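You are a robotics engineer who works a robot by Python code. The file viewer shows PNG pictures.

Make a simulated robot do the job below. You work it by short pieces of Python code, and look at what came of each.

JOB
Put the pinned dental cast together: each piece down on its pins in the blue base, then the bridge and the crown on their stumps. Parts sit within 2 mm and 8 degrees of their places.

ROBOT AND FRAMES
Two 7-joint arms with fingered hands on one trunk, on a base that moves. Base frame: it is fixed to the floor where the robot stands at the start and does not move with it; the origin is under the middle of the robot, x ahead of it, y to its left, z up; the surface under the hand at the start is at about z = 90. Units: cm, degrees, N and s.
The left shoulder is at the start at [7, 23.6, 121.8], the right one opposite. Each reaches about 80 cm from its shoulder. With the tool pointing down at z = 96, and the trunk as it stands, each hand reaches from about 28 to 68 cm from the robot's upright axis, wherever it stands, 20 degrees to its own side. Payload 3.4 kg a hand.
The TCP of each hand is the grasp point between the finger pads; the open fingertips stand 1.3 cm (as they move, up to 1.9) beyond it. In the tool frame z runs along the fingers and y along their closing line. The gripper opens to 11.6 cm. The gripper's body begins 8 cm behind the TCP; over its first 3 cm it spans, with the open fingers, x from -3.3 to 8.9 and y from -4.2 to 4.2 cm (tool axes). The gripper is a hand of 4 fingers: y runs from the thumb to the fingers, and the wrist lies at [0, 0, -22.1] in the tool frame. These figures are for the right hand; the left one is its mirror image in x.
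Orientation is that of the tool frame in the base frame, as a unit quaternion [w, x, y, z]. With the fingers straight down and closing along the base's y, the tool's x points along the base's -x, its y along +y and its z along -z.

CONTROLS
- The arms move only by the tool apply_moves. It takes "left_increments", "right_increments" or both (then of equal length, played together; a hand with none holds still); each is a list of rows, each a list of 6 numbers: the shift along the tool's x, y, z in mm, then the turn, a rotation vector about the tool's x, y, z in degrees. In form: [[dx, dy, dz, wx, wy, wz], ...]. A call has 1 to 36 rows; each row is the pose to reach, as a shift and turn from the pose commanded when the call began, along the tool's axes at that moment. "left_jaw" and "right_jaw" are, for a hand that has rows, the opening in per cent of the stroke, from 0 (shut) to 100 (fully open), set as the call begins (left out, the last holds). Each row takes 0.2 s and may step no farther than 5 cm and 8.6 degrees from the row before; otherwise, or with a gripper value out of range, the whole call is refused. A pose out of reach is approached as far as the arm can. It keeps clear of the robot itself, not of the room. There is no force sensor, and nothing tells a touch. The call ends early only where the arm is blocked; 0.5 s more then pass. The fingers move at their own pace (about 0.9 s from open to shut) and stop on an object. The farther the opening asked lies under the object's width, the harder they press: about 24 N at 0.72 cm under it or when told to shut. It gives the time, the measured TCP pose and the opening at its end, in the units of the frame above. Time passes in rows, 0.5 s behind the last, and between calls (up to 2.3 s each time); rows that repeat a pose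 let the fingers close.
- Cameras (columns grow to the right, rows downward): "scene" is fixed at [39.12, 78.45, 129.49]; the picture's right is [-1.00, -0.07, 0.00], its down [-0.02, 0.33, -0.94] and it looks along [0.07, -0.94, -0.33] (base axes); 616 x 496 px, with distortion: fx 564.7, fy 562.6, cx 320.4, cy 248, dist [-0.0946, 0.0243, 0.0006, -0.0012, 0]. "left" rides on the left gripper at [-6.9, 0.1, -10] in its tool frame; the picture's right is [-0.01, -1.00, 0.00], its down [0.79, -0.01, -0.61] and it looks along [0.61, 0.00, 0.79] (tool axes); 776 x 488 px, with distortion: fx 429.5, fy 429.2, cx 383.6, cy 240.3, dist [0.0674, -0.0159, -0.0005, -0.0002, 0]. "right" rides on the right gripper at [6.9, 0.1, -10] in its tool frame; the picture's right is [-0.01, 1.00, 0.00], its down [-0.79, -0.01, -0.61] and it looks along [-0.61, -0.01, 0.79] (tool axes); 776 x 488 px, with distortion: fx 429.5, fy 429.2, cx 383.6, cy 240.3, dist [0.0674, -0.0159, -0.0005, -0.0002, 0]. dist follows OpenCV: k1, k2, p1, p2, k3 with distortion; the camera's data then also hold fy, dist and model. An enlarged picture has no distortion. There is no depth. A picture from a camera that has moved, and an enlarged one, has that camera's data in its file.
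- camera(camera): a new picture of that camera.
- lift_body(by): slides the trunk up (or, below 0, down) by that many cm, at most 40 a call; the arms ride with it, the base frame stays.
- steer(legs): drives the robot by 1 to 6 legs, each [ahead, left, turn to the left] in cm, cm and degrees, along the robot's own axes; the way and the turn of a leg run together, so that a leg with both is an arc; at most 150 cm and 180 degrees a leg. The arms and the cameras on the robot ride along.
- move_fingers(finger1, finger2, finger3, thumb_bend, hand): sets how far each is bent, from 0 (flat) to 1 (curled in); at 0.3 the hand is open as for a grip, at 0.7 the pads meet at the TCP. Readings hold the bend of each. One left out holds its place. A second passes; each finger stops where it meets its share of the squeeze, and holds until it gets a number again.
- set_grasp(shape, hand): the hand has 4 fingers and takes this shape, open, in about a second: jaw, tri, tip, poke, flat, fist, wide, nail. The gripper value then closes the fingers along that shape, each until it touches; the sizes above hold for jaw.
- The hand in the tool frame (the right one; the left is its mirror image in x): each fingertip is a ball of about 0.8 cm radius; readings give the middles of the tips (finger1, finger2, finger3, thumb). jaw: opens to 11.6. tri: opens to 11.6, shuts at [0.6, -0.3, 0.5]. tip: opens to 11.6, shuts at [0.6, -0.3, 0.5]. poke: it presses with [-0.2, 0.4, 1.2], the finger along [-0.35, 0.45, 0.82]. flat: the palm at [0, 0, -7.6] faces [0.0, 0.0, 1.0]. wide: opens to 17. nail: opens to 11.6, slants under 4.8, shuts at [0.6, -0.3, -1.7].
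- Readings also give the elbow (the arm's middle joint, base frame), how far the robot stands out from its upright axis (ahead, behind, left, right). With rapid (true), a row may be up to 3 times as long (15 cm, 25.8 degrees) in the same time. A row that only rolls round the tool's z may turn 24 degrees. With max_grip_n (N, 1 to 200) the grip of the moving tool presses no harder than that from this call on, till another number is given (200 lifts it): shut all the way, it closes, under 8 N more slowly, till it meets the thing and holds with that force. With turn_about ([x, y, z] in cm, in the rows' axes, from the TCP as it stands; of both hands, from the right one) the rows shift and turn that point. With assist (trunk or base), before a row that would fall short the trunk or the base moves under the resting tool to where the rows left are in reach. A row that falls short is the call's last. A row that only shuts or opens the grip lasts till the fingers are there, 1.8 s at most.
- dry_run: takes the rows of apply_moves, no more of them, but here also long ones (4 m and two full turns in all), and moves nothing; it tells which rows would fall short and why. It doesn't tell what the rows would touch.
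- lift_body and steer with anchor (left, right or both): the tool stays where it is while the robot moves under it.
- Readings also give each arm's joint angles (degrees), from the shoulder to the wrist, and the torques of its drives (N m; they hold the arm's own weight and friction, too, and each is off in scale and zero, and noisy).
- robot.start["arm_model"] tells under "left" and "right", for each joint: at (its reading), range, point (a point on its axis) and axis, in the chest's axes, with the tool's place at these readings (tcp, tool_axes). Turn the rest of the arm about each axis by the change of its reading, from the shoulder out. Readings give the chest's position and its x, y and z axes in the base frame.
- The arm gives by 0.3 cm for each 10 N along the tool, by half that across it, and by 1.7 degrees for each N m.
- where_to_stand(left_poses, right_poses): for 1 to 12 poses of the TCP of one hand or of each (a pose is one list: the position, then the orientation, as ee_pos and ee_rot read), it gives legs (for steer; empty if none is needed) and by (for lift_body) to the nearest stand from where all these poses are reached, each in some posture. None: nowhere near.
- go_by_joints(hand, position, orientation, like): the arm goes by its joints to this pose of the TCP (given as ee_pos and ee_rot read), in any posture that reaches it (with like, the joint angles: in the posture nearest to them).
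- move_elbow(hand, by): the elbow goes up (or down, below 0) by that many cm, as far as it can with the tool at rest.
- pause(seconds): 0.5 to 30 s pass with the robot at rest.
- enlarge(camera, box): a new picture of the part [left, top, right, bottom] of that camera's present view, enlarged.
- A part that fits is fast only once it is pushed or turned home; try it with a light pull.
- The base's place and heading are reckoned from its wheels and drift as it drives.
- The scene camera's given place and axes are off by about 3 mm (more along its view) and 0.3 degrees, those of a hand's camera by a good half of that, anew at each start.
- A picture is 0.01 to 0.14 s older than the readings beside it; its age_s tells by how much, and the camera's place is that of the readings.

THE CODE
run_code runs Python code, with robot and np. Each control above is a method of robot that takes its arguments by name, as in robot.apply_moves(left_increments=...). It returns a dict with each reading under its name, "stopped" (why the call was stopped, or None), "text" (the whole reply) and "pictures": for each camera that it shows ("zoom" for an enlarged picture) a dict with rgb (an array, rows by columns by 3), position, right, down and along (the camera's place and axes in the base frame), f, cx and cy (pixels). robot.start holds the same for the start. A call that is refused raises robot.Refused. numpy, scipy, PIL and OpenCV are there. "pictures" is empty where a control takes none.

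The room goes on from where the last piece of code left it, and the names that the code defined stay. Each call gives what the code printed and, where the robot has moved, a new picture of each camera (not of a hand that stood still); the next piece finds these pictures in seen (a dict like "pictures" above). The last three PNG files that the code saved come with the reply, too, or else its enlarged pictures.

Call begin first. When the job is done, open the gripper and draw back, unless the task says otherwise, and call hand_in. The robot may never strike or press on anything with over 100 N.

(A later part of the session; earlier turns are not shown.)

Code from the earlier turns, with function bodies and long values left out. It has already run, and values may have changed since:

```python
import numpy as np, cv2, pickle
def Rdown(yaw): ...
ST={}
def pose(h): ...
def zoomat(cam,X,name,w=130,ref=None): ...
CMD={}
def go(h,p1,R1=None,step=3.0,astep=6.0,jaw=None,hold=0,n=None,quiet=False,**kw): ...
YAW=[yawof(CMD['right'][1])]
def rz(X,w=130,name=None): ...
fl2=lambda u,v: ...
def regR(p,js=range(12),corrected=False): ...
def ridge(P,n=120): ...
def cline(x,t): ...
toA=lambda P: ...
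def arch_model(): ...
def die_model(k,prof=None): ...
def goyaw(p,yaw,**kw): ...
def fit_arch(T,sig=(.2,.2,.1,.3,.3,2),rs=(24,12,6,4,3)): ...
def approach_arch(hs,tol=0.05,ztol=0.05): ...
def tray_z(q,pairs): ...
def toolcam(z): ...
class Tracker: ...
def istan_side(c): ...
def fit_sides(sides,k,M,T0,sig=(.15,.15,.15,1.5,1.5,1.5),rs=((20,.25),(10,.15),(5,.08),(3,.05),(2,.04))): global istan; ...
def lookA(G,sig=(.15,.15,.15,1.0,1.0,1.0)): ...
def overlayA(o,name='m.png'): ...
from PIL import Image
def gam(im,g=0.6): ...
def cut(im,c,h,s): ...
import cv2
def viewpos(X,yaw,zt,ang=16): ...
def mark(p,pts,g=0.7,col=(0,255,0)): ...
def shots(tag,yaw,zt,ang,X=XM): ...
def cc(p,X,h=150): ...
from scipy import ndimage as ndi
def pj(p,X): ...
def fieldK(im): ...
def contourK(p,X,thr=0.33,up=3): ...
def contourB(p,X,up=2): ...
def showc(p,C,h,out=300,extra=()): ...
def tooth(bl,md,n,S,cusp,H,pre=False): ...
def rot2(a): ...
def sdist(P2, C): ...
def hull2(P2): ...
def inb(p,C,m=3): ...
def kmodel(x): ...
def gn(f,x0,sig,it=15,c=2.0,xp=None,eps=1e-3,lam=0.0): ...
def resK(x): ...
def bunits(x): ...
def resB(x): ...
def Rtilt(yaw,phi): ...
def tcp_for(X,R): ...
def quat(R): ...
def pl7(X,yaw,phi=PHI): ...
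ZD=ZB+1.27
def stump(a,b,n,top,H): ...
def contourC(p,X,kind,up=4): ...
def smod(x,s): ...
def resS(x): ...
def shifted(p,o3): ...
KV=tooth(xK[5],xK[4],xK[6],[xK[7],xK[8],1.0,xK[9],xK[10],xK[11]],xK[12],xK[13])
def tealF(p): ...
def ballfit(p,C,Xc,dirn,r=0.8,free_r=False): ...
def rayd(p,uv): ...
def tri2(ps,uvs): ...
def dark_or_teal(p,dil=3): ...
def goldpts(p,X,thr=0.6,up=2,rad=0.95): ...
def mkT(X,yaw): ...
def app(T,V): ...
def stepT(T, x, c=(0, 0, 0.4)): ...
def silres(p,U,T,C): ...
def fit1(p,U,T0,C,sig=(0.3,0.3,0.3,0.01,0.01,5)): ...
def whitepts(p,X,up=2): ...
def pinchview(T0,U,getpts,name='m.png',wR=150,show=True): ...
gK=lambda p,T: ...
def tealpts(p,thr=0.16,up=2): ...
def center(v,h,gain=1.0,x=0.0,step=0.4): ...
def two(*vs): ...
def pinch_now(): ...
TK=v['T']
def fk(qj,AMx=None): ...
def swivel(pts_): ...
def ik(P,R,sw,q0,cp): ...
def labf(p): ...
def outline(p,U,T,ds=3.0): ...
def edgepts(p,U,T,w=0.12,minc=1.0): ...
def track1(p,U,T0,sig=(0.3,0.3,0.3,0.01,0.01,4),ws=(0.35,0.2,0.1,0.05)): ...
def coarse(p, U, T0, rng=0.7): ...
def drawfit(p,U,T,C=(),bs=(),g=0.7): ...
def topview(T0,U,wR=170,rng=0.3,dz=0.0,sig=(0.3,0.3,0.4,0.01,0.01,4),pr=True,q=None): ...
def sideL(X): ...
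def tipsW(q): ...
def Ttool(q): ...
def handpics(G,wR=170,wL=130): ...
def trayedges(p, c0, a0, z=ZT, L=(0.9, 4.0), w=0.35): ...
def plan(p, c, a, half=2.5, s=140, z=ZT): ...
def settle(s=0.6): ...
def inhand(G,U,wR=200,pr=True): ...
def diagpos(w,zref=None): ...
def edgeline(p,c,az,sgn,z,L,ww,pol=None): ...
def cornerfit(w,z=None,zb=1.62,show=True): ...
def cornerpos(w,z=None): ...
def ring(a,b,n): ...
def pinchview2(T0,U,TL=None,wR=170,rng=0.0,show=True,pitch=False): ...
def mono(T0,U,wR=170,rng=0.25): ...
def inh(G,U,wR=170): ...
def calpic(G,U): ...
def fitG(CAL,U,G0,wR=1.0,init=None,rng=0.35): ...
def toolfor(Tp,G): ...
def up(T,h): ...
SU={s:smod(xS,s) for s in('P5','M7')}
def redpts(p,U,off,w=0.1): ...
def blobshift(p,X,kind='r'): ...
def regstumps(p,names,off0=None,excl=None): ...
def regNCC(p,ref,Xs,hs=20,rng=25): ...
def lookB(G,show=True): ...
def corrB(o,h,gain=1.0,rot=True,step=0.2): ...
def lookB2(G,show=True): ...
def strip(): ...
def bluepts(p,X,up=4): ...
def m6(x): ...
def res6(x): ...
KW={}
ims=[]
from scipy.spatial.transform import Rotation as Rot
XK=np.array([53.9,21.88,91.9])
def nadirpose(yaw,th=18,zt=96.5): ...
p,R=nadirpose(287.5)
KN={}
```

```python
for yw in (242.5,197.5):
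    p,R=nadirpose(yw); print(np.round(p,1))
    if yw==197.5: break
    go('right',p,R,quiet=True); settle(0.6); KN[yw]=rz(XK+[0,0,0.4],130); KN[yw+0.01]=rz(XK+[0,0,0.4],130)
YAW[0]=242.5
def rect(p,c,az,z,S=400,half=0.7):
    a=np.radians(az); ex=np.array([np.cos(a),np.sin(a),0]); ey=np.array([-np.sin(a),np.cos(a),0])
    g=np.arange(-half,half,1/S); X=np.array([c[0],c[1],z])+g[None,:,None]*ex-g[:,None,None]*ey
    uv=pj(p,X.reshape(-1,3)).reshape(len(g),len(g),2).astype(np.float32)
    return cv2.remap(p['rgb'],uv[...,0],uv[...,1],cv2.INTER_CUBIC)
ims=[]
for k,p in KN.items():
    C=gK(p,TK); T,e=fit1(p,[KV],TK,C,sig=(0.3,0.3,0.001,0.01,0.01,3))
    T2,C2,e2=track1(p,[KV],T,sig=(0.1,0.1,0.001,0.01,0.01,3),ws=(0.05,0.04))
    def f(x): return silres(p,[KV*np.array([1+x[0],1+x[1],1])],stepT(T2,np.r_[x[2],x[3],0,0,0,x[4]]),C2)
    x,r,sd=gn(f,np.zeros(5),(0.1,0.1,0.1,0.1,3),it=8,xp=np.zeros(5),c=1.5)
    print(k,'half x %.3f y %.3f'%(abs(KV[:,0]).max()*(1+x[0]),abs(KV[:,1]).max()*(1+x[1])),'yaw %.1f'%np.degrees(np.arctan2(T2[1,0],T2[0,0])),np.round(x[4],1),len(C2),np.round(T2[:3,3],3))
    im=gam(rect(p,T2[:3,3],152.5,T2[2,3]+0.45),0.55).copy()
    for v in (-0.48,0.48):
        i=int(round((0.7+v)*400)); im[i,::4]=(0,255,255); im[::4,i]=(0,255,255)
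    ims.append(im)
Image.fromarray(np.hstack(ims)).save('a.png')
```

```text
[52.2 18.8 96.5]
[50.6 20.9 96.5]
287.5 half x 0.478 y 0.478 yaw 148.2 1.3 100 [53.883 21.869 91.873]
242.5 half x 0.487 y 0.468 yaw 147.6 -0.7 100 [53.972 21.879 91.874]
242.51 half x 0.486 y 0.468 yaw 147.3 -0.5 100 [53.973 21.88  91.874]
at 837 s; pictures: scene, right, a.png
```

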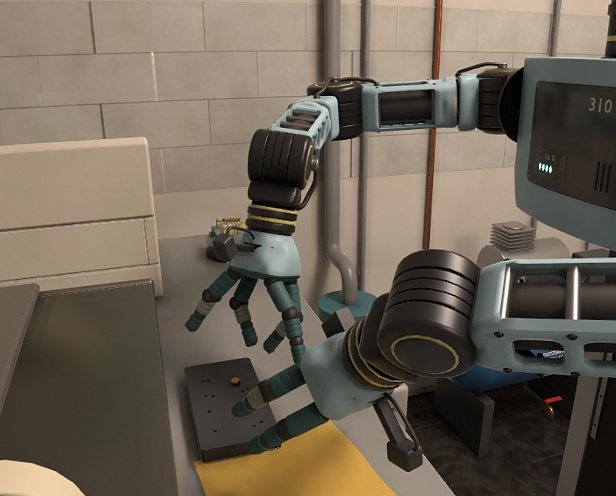

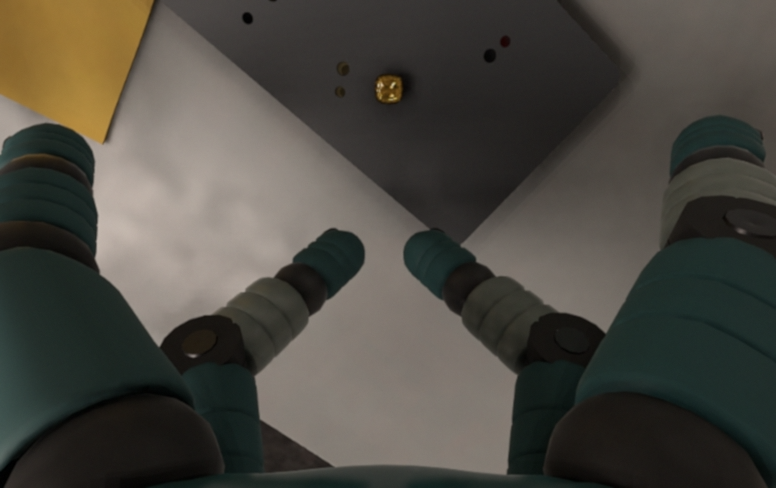

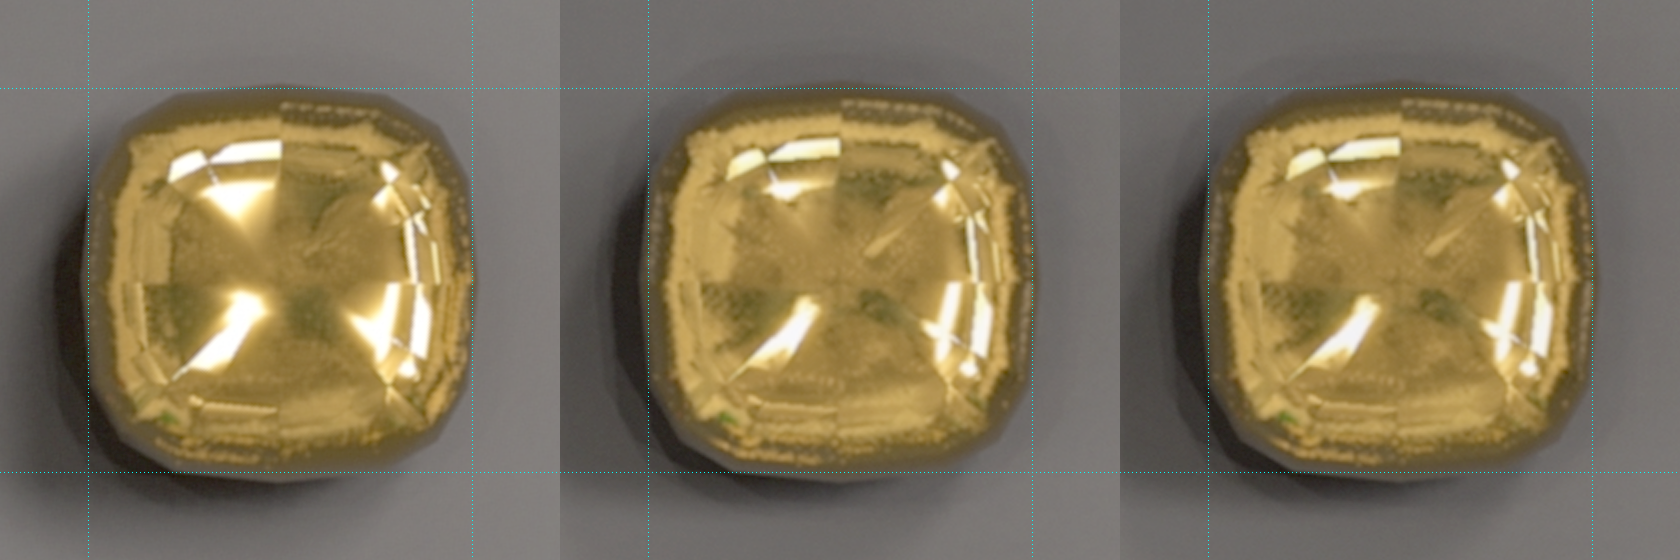

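```python
def rectF(p,c,az,z,S=400,half=0.7):
    a=np.radians(az); ex=np.array([np.cos(a),np.sin(a),0]); ey=np.array([-np.sin(a),np.cos(a),0])
    g=np.arange(-half,half,1/S); X=np.array([c[0],c[1],z])+g[None,:,None]*ex-g[:,None,None]*ey
    uv=pj(p,X.reshape(-1,3)).reshape(len(g),len(g),2).astype(np.float32)
    return cv2.remap(p['rgb'].astype(np.float32),uv[...,0],uv[...,1],cv2.INTER_CUBIC),g
cs={287.5:[53.883,21.869],242.5:[53.972,21.879],242.51:[53.973,21.88]}
ims=[]; RF={}
for k,p in KN.items():
    f,g=rectF(p,cs[k],152.5,92.32,S=600,half=0.62); RF[k]=f
RF[242.5]=(RF[242.5]+RF.pop(242.51))/2
for k,f in RF.items():
    L=np.log(cv2.GaussianBlur(f.mean(2),(0,0),2.0)+3)
    gm=np.hypot(cv2.Sobel(L,cv2.CV_32F,1,0),cv2.Sobel(L,cv2.CV_32F,0,1))
    ims.append(np.clip(gm*900,0,255).astype(np.uint8))
Image.fromarray(np.hstack(ims)).save('a.png')
for k,f in RF.items():
    n=len(g); c=n//2
    L=np.log(f.mean(2)+3)
    for nm,pr in (('x',L[c-25:c+25].mean(0)),('y',L[:,c-25:c+25].mean(1))):
        d=np.gradient(ndi.gaussian_filter1d(pr,1.5))*100
        i0=[i for i in range(2,n-2) if abs(g[i])>0.44 and abs(g[i])<0.56 and abs(d[i])>=abs(d[i-1]) and abs(d[i])>abs(d[i+1]) and abs(d[i])>0.4]
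        print(k,nm,[(round(g[i],3),round(float(d[i]),1)) for i in i0])
```

```text
287.5 x [(np.float64(-0.543), -0.8), (np.float64(-0.533), 0.9), (np.float64(-0.522), 1.1), (np.float64(-0.513), -1.3), (np.float64(-0.5), 15.9), (np.float64(-0.48), 3.4), (np.float64(-0.462), -1.1), (np.float64(-0.445), -0.6), (np.float64(0.445), 2.6), (np.float64(0.477), -5.5), (np.float64(0.493), 5.1)]
287.5 y [(np.float64(-0.488), -5.4), (np.float64(-0.46), -1.4), (np.float64(-0.445), 4.0), (np.float64(0.452), -1.3), (np.float64(0.465), 1.1), (np.float64(0.487), 1.1), (np.float64(0.505), -13.2), (np.float64(0.517), 2.9), (np.float64(0.533), 3.2), (np.float64(0.545), 2.8), (np.float64(0.555), 2.3)]
242.5 x [(np.float64(-0.545), -0.4), (np.float64(-0.537), 0.5), (np.float64(-0.518), -0.9), (np.float64(-0.503), 11.9), (np.float64(-0.482), 3.7), (np.float64(-0.463), -2.8), (np.float64(0.462), 4.9), (np.float64(0.48), -5.0), (np.float64(0.497), 4.0), (np.float64(0.555), 0.4)]
242.5 y [(np.float64(-0.498), -3.3), (np.float64(-0.47), -1.0), (np.float64(-0.453), 5.7), (np.float64(0.457), -2.6), (np.float64(0.477), 0.7), (np.float64(0.487), 0.7), (np.float64(0.503), -8.1), (np.float64(0.522), 3.0), (np.float64(0.538), 2.3), (np.float64(0.553), 2.1)]
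at 837 s; pictures: a.png
```

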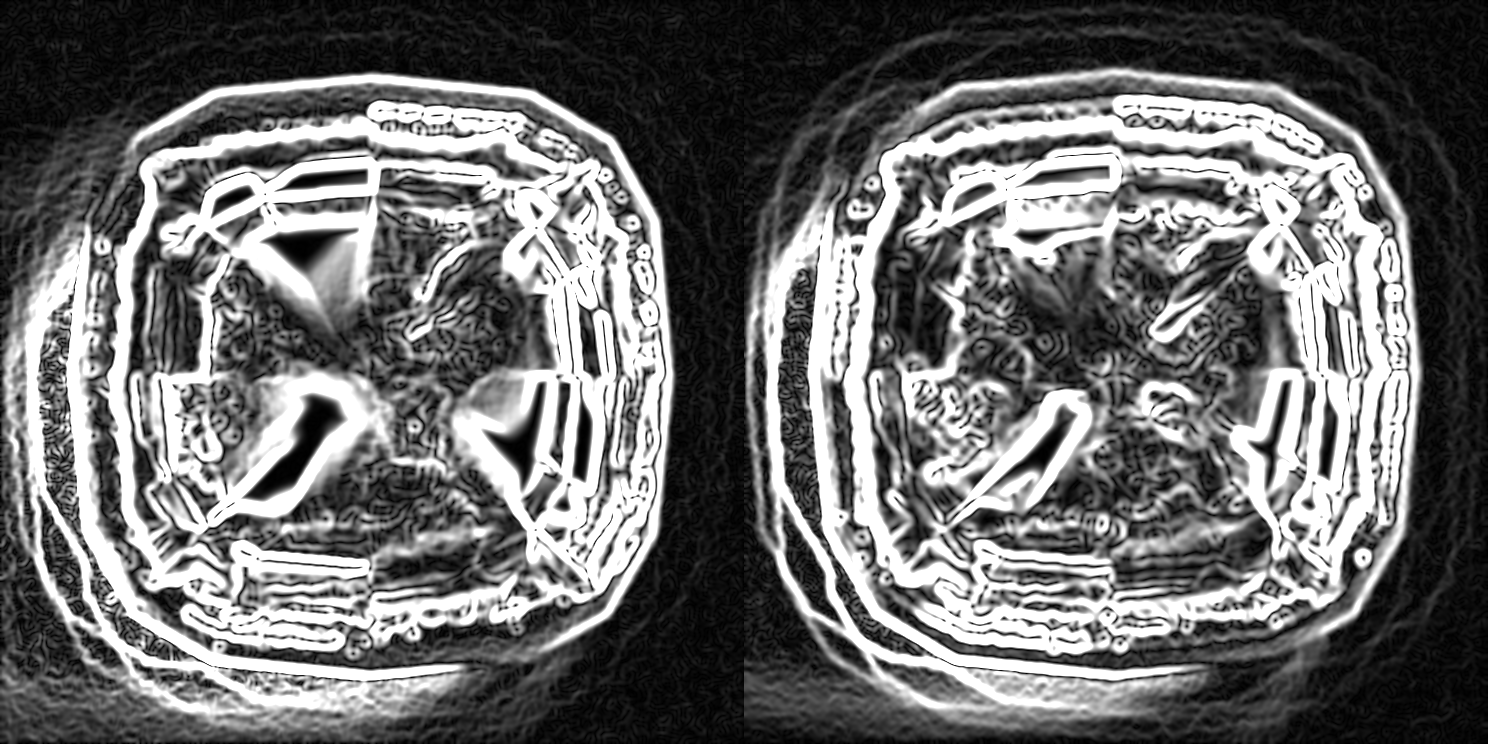

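```python
ims=[]
for k,f in RF.items():
    im=np.clip(f,0,255).astype(np.uint8); im=cv2.resize(gam(im,0.8),(980,980),interpolation=cv2.INTER_CUBIC); ims.append(im)
Image.fromarray(np.hstack(ims)).save('a.png')
```

```text
at 837 s; pictures: a.png
```

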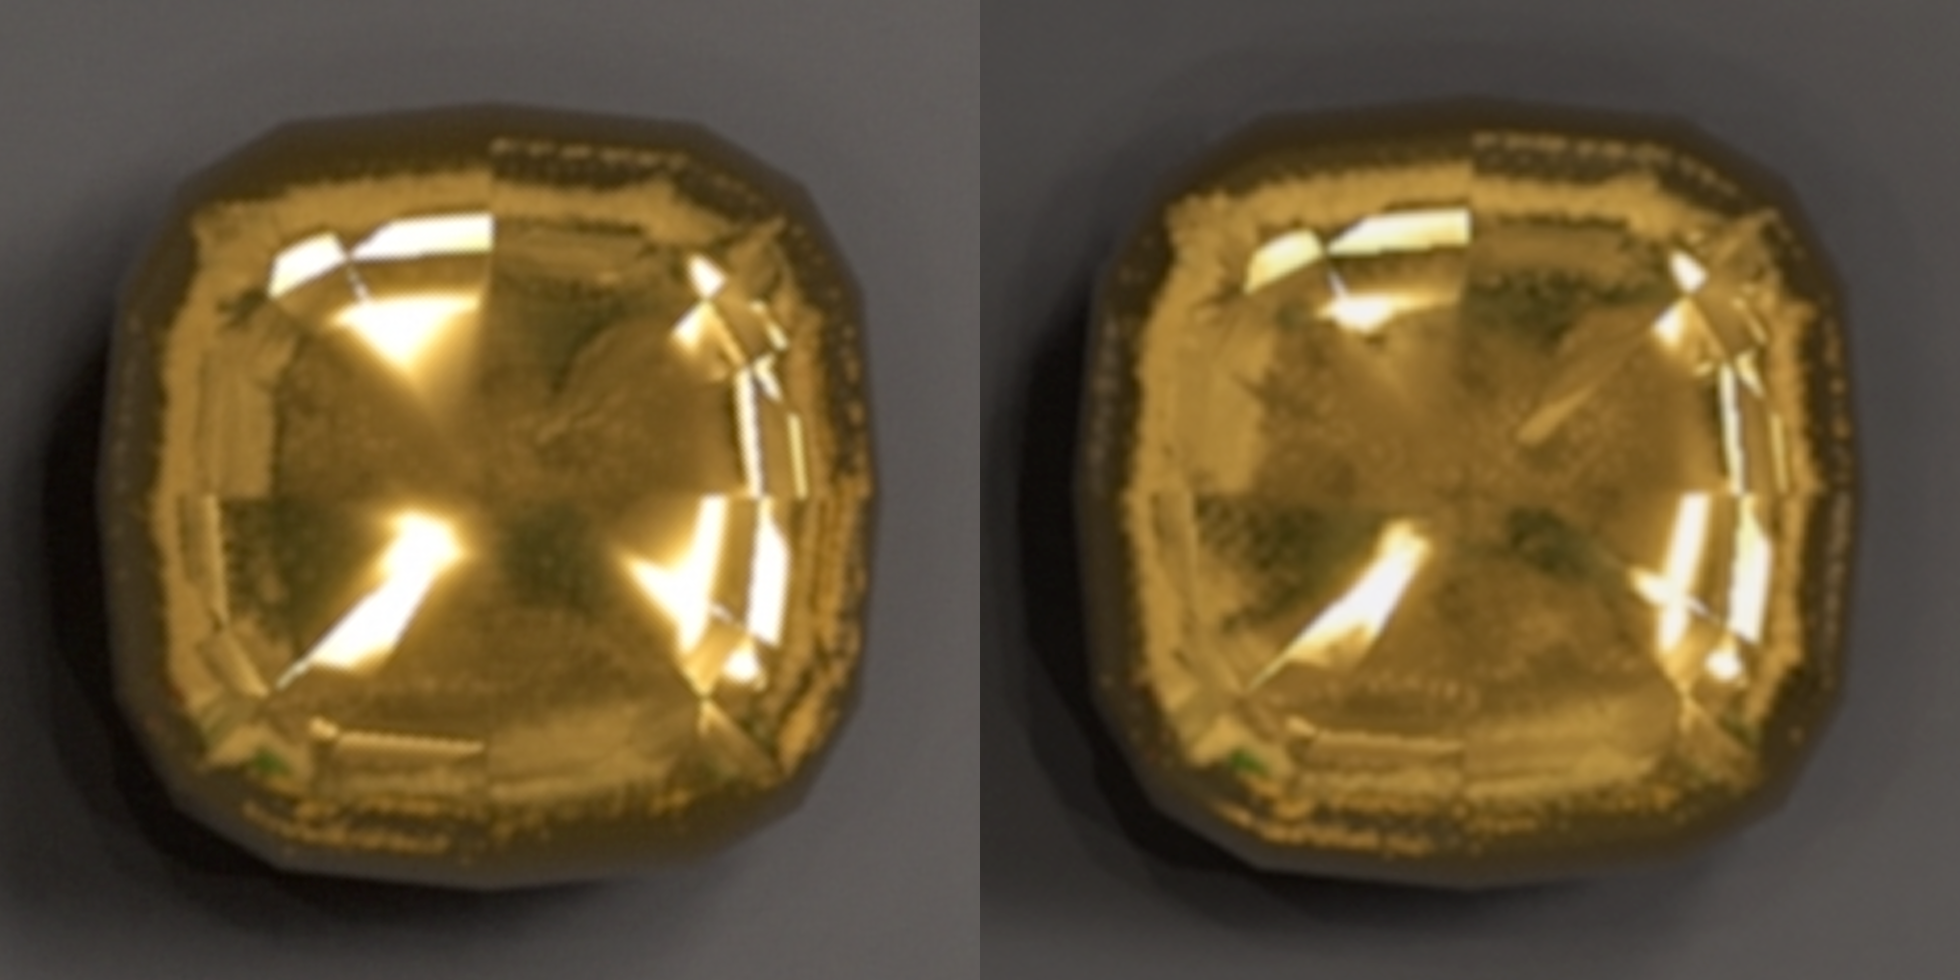

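```python
print({k:(np.round(v,2) if isinstance(v,np.ndarray) else v) for k,v in SU.items()} if not isinstance(SU['N6'],dict) else SU)
print(pose('left')[0], ZD)
```

```text
{'P5': array([[ 64.63, -26.87,  96.48],
       [ 64.61, -26.9 ,  96.48],
       [ 64.59, -26.94,  96.48],
       [ 64.59, -26.99,  96.48],
       [ 64.62, -27.04,  96.48],
       [ 64.66, -27.09,  96.48],
       [ 64.71, -27.13,  96.48],
       [ 64.75, -27.18,  96.48],
       [ 64.81, -27.22,  96.48],
       [ 64.86, -27.24,  96.48],
       [ 64.91, -27.24,  96.48],
       [ 64.95, -27.21,  96.48],
       [ 64.97, -27.19,  96.48],
       [ 65.  , -27.16,  96.48],
       [ 65.02, -27.12,  96.48],
       [ 65.02, -27.07,  96.48],
       [ 64.99, -27.01,  96.48],
       [ 64.95, -26.97,  96.48],
       [ 64.9 , -26.92,  96.48],
       [ 64.85, -26.88,  96.48],
       [ 64.8 , -26.84,  96.48],
       [ 64.74, -26.82,  96.48],
       [ 64.69, -26.82,  96.48],
       [ 64.66, -26.84,  96.48],
       [ 64.67, -26.91,  96.95],
       [ 64.65, -26.93,  96.95],
       [ 64.63, -26.96,  96.95],
       [ 64.63, -27.  ,  96.95],
       [ 64.66, -27.04,  96.95],
       [ 64.69, -27.08,  96.95],
       [ 64.73, -27.11,  96.95],
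       [ 64.76, -27.14,  96.95],
       [ 64.8 , -27.18,  96.95],
       [ 64.85, -27.2 ,  96.95],
       [ 64.89, -27.19,  96.95],
       [ 64.92, -27.17,  96.95],
       [ 64.94, -27.15,  96.95],
       [ 64.96, -27.13,  96.95],
       [ 64.97, -27.1 ,  96.95],
       [ 64.97, -27.06,  96.95],
       [ 64.95, -27.02,  96.95],
       [ 64.92, -26.98,  96.95],
       [ 64.88, -26.95,  96.95],
       [ 64.84, -26.91,  96.95],
       [ 64.8 , -26.88,  96.95],
       [ 64.76, -26.86,  96.95],
       [ 64.72, -26.87,  96.95],
       [ 64.69, -26.88,  96.95]]), 'M7': array([[ 66.06, -25.55,  96.48],
       [ 66.  , -25.59,  96.48],
       [ 65.95, -25.64,  96.48],
       [ 65.91, -25.72,  96.48],
       [ 65.92, -25.81,  96.48],
       [ 65.96, -25.88,  96.48],
       [ 66.01, -25.95,  96.48],
       [ 66.06, -26.01,  96.48],
       [ 66.12, -26.08,  96.48],
       [ 66.19, -26.12,  96.48],
       [ 66.28, -26.11,  96.48],
       [ 66.35, -26.07,  96.48],
       [ 66.41, -26.03,  96.48],
       [ 66.47, -25.99,  96.48],
       [ 66.52, -25.93,  96.48],
       [ 66.56, -25.86,  96.48],
       [ 66.54, -25.77,  96.48],
       [ 66.5 , -25.7 ,  96.48],
       [ 66.46, -25.63,  96.48],
       [ 66.41, -25.57,  96.48],
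       [ 66.35, -25.5 ,  96.48],
       [ 66.28, -25.46,  96.48],
       [ 66.19, -25.47,  96.48],
       [ 66.12, -25.5 ,  96.48],
       [ 66.1 , -25.6 ,  96.95],
       [ 66.05, -25.63,  96.95],
       [ 66.01, -25.68,  96.95],
       [ 65.98, -25.74,  96.95],
       [ 65.99, -25.8 ,  96.95],
       [ 66.02, -25.86,  96.95],
       [ 66.06, -25.92,  96.95],
       [ 66.09, -25.97,  96.95],
       [ 66.14, -26.02,  96.95],
       [ 66.2 , -26.05,  96.95],
       [ 66.27, -26.04,  96.95],
       [ 66.32, -26.01,  96.95],
       [ 66.37, -25.98,  96.95],
       [ 66.42, -25.95,  96.95],
       [ 66.46, -25.9 ,  96.95],
       [ 66.49, -25.84,  96.95],
       [ 66.48, -25.77,  96.95],
       [ 66.45, -25.72,  96.95],
       [ 66.41, -25.66,  96.95],
       [ 66.37, -25.61,  96.95],
       [ 66.33, -25.56,  96.95],
       [ 66.27, -25.53,  96.95],
       [ 66.2 , -25.54,  96.95],
       [ 66.15, -25.56,  96.95]]), 'N6': array([[ 67.77, -31.47,  96.48],
       [ 67.85, -31.46,  96.48],
       [ 67.92, -31.43,  96.48],
       [ 67.99, -31.38,  96.48],
       [ 68.01, -31.3 ,  96.48],
       [ 68.01, -31.22,  96.48],
       [ 68.  , -31.15,  96.48],
       [ 67.98, -31.07,  96.48],
       [ 67.96, -31.  ,  96.48],
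       [ 67.91, -30.93,  96.48],
       [ 67.83, -30.9 ,  96.48],
       [ 67.75, -30.91,  96.48],
       [ 67.68, -30.92,  96.48],
       [ 67.6 , -30.93,  96.48],
       [ 67.53, -30.96,  96.48],
       [ 67.47, -31.01,  96.48],
       [ 67.44, -31.09,  96.48],
       [ 67.44, -31.17,  96.48],
       [ 67.45, -31.24,  96.48],
       [ 67.47, -31.32,  96.48],
       [ 67.49, -31.39,  96.48],
       [ 67.54, -31.46,  96.48],
       [ 67.62, -31.49,  96.48],
       [ 67.7 , -31.48,  96.48],
       [ 67.77, -31.42,  96.97],
       [ 67.82, -31.41,  96.97],
       [ 67.89, -31.39,  96.97],
       [ 67.94, -31.35,  96.97],
       [ 67.96, -31.28,  96.97],
       [ 67.96, -31.22,  96.97],
       [ 67.95, -31.16,  96.97],
       [ 67.94, -31.1 ,  96.97],
       [ 67.92, -31.03,  96.97],
       [ 67.87, -30.98,  96.97],
       [ 67.81, -30.96,  96.97],
       [ 67.74, -30.96,  96.97],
       [ 67.69, -30.97,  96.97],
       [ 67.63, -30.98,  96.97],
       [ 67.56, -31.  ,  96.97],
       [ 67.51, -31.04,  96.97],
       [ 67.49, -31.11,  96.97],
       [ 67.49, -31.17,  96.97],
       [ 67.5 , -31.23,  96.97],
       [ 67.51, -31.29,  96.97],
       [ 67.53, -31.36,  96.97],
       [ 67.58, -31.41,  96.97],
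       [ 67.64, -31.43,  96.97],
       [ 67.71, -31.43,  96.97]])}
[44.09 31.61 96.75] 96.4811855697866
at 837 s; pictures: none, as the robot has not moved
```

```python
P=CMD['right'][0].copy(); go('right',np.array([P[0]+1,P[1]-2,103.0]),Rdown(242.5),quiet=True); YAW[0]=242.5
goyaw(np.array([62.0,-10.0,104.0]),200,quiet=True)
def nadirp(X,yaw,th=18,zt=102.0):
    R=Rdown(yaw)@Rot.from_euler('y',th,degrees=True).as_matrix()
    c=R@np.array([6.9,0.1,-10]); p=np.array(X,float)-c; p[2]=zt
    return p,R
XN6=np.array([67.725,-31.195,96.481])
p,R=nadirp(XN6+[-0.5,2.0,0],190); p=p-[0.4,0.3,0]; print(p)
go('right',p+[0,0,2],R,quiet=True); YAW[0]=190; go('right',p,R,quiet=True); settle(0.6)
qa=rz(XN6+[-0.5,2.5,0.5],300); qb=rz(XN6+[0,0,0.5],130); qc=rz(np.array([65.8,-26.2,97.1]),130)
Image.fromarray(gam(qa['rgb'],0.9)).save('a.png')
Image.fromarray(np.hstack([gam(qb['rgb'],1.0),gam(qc['rgb'],1.0)])).save('b.png')
```

```text
[ 63.388 -29.999 102.   ]
at 845 s; pictures: scene, right, a.png, b.png
```

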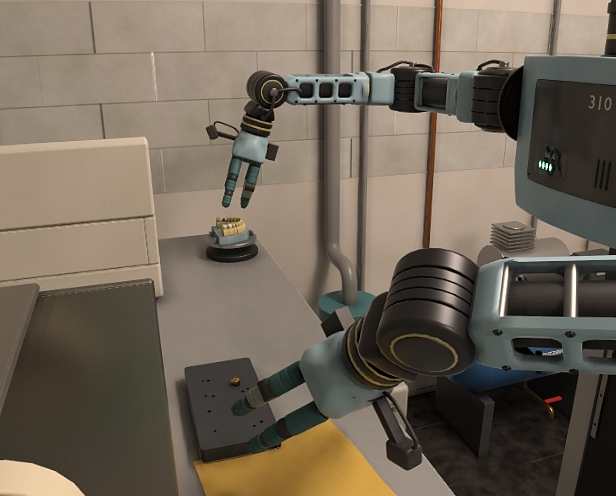

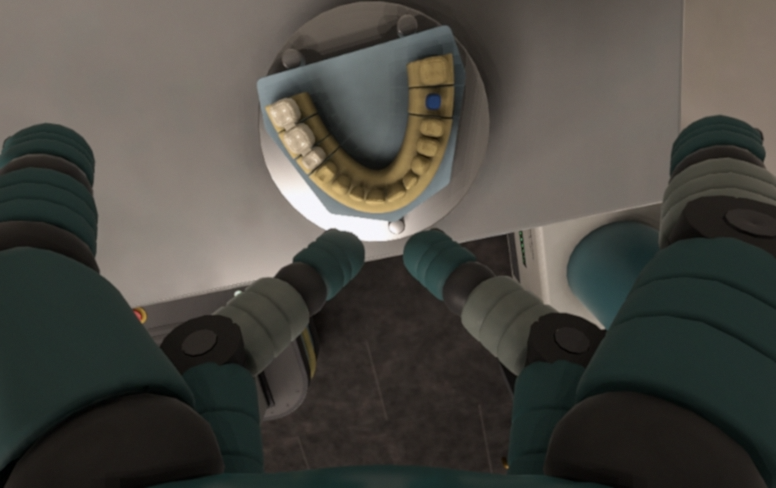

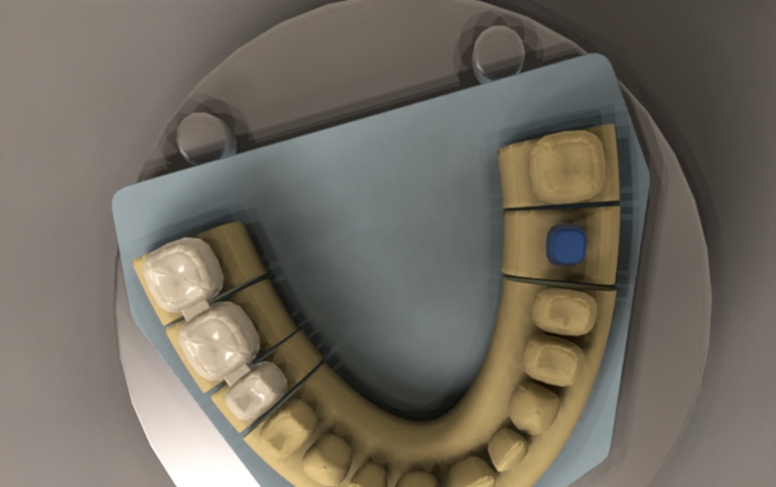

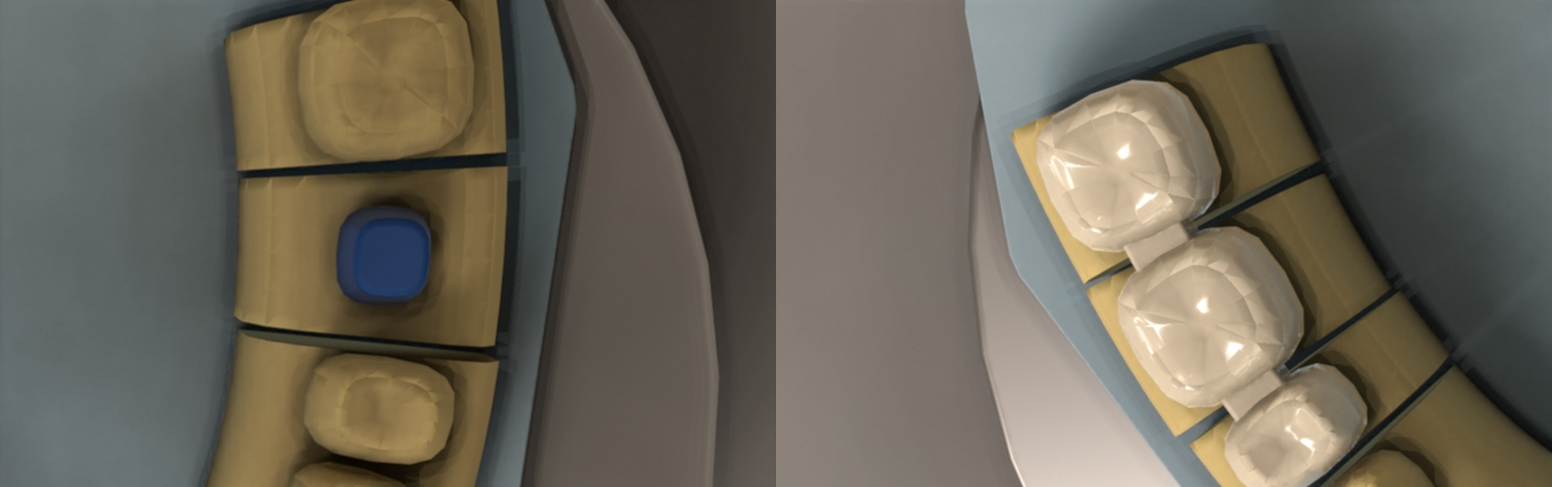

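```python
XM6=np.array([65.45,-26.5,97.3])
p,R=nadirp(XM6,190); p=p-[0.4,0.3,0]; go('right',p,R,quiet=True); settle(0.6)
qm=rz(XM6,130); print(qm['position'])
qm2=rz(XM6,130)
XN7=XN6+1.1*np.array([np.cos(np.radians(12)),np.sin(np.radians(12)),0])+[0,0,0.8]
p,R=nadirp(XN7,190); p=p-[0.4,0.3,0]; go('right',p,R,quiet=True); settle(0.6)
qn=rz(XN7,130); qn2=rz(XN7,130); print(qn['position'])
def enh(f,k=3.0):
    L=f.mean(2); m=cv2.GaussianBlur(L,(0,0),60); return np.clip(128+(cv2.GaussianBlur(L,(0,0),1.5)-m)*k,0,255).astype(np.uint8)
f1=(rectF(qm,XM6,40.6,97.25,S=500,half=0.9)[0]+rectF(qm2,XM6,40.6,97.25,S=500,half=0.9)[0])/2
f2=(rectF(qn,XN7,14,97.25,S=500,half=0.9)[0]+rectF(qn2,XN7,14,97.25,S=500,half=0.9)[0])/2
Image.fromarray(np.hstack([enh(f1,3),enh(f2,7)])).save('a.png')
```

```text
[ 65.848 -26.589 113.533]
[ 69.468 -30.9   113.563]
at 848 s; pictures: scene, right, a.png
```

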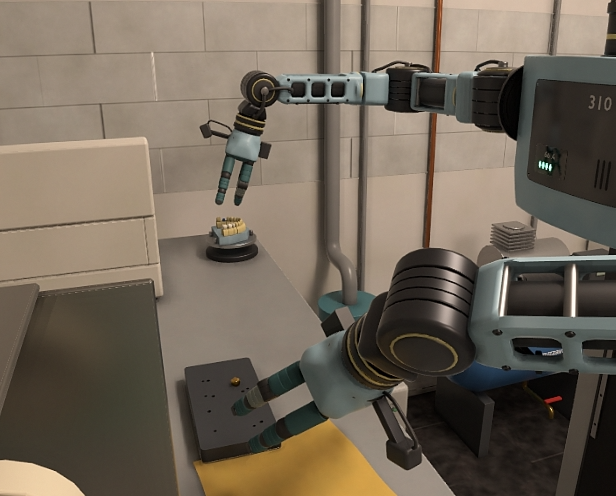

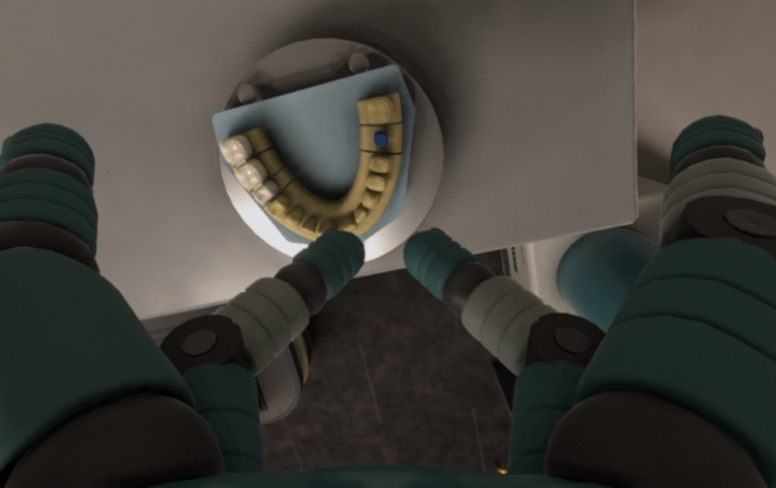

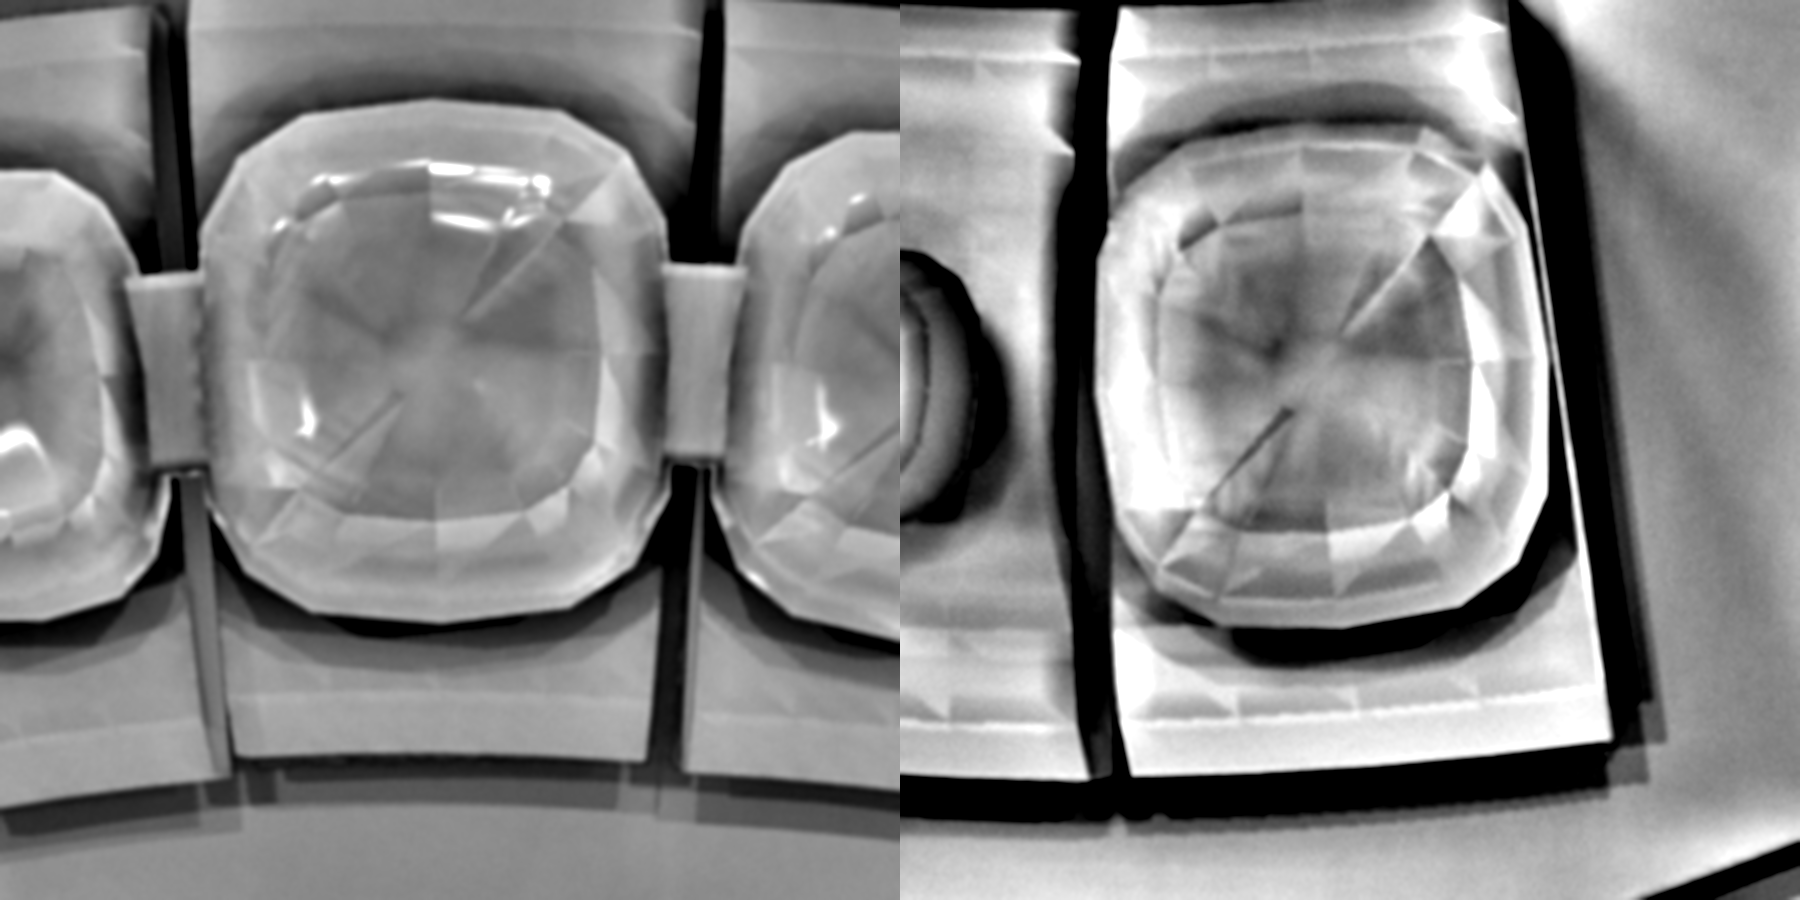

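```python
P=CMD['right'][0].copy(); go('right',P+[0,0,2],Rdown(190),quiet=True); YAW[0]=190
goyaw(np.array([60.0,0.0,104.0]),170,quiet=True)
goyaw(np.array([56.0,20.5,101.0]),152.5,quiet=True); settle(0.5)
pL=zoomat('left',XK+[0,0,0.4],None,w=130); print(pL['position'])
c=pj(pL,XK+[0,0,0.4]).astype(int); print(c)
im=gam(pL['rgb'],0.6)[::-1,::-1]
Image.fromarray(cv2.resize(im,None,fx=2.2,fy=2.2,interpolation=cv2.INTER_CUBIC)).save('a.png')
```

```text
[36.49 40.91 99.11]
[388 242]
at 855 s; pictures: scene, right, a.png
```

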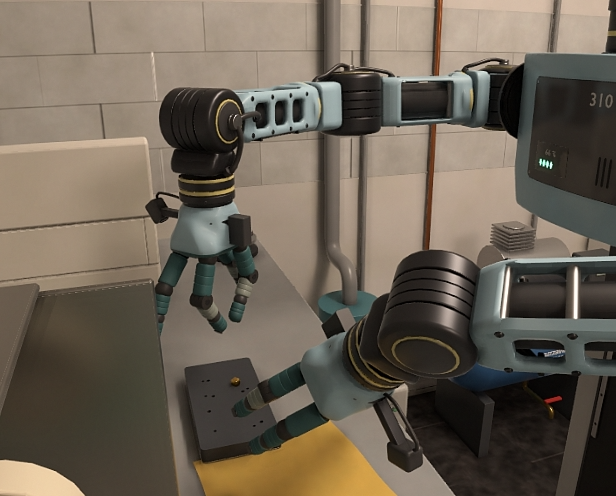

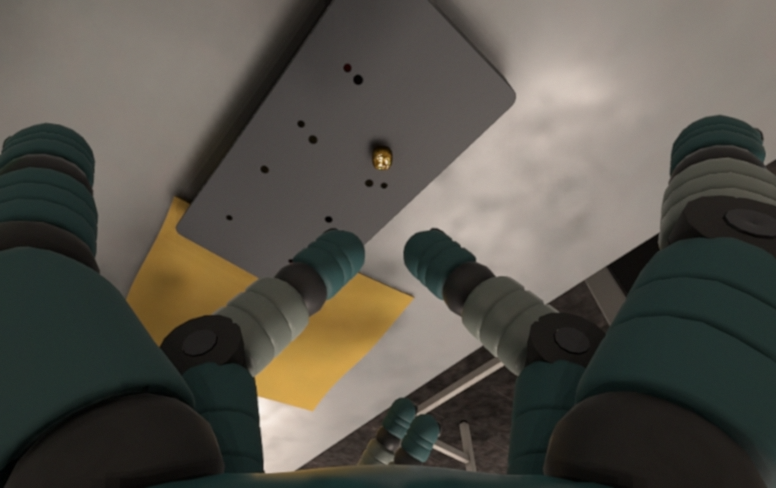

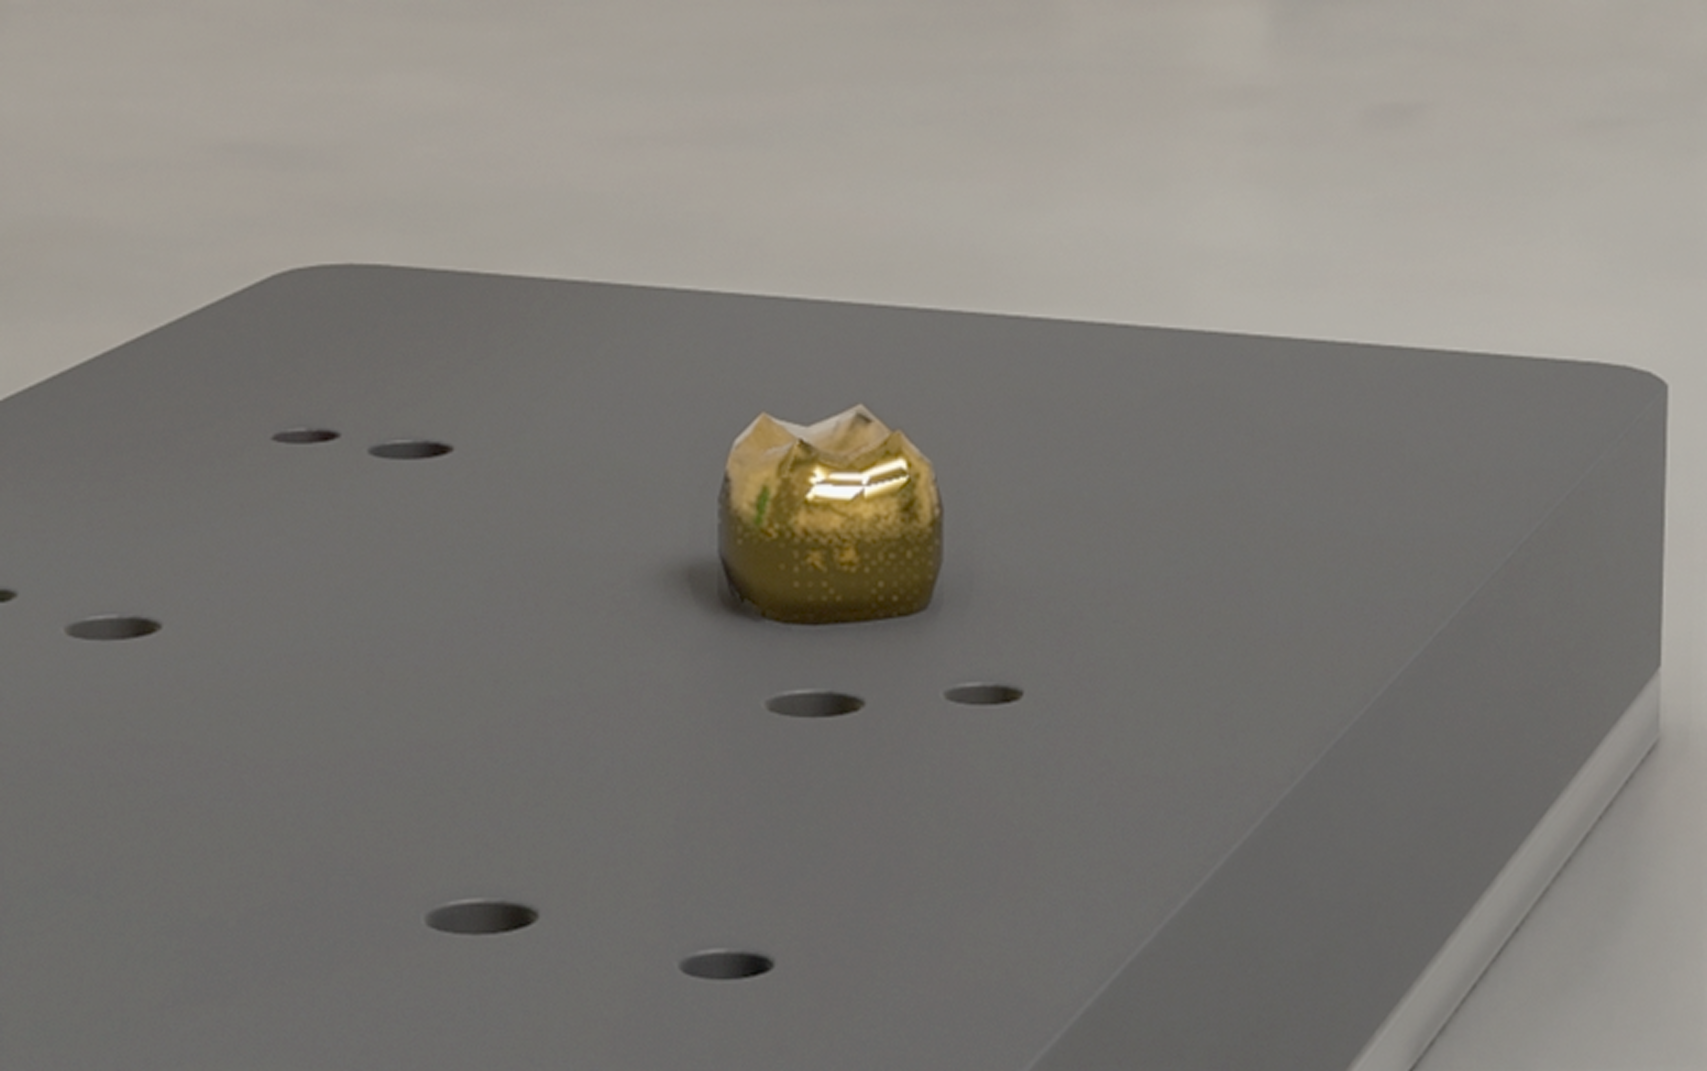

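```python
def mkK(s0=0.88,z1=0.36,z2=0.66,z3=0.76,z4=0.88,a=0.5):
    t=np.arange(16)*np.pi/8; c=np.sign(np.cos(t))*abs(np.cos(t))**0.644; s=np.sign(np.sin(t))*abs(np.sin(t))**0.644
    ring=lambda sx,sy,z:np.c_[a*sx*c,a*sy*s,np.zeros(16)+z]
    w=np.array([0,0.5,1,0.5]*4)
    r0,r1,r2,r3=ring(s0,s0,0),ring(1,1,z1),ring(0.89,0.93,z2),ring(0.62,0.68,z3+(z4-z3)*w)
    U=[np.vstack([r0,r1,r2,ring(0.62,0.68,z3)])]
    for k in (2,6,10,14):
        idx=[(k+j)%16 for j in (-2,-1,0,1,2)]
        U.append(np.vstack([r3[idx],r2[idx],[[0,0,z3-0.05]]]))
    return U
UK=mkK()
T0=mkT(np.array([53.9,21.88,91.9]),62.5); T0=coarse(pL,UK,T0,0.3)
x=np.zeros(8); prm=np.array([0.88,0.36,0.66,0.76,0.88,0.5])
def Tk(x):
    T=T0.copy(); T[:3,3]+=x[0]*pL['right']+x[1]*pL['down']; return T
for ww in (0.08,0.05,0.03,0.03):
    C=edgepts(pL,mkK(*(prm+x[2:])),Tk(x),ww,minc=0.6)
    x,r,sd=gn(lambda x:silres(pL,mkK(*(prm+x[2:])),Tk(x),C),x,[0.3,0.3,0.05,0.1,0.1,0.1,0.1,0.01],it=6,xp=np.zeros(8),c=1.0)
print(np.round(prm+x[2:],3),np.round(sd,3),np.median(abs(r)),Tk(x)[:3,3])
UK=mkK(*(prm+x[2:])); PRMK=prm+x[2:]
im=gam(pL['rgb'],0.6); c=pj(pL,app(Tk(x),[0,0,0.4])).astype(int); k=6
cr=cv2.resize(im[c[1]-80:c[1]+80,c[0]-80:c[0]+80],None,fx=k,fy=k,interpolation=cv2.INTER_CUBIC); cr0=cr.copy()
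for u in UK: cv2.polylines(cr,[np.round((hull2(pj(pL,app(Tk(x),u)))-(c-80)+0.5)*k*16).astype(np.int32)],True,(255,0,255),1,cv2.LINE_AA,4)
for u in C: cv2.circle(cr,tuple(int(v) for v in (u-(c-80)+0.5)*k),2,(0,255,0),-1)
Image.fromarray(np.hstack([cr0[::-1,::-1],cr[::-1,::-1]])).save('a.png')
```

```text
[0.886 0.279 0.686 0.76  0.88  0.496] [0.002 0.002 0.01  0.018 0.072 0.1   0.1   0.003] 0.26805537463399504 [53.984 21.931 91.999]
at 855 s; pictures: a.png
```

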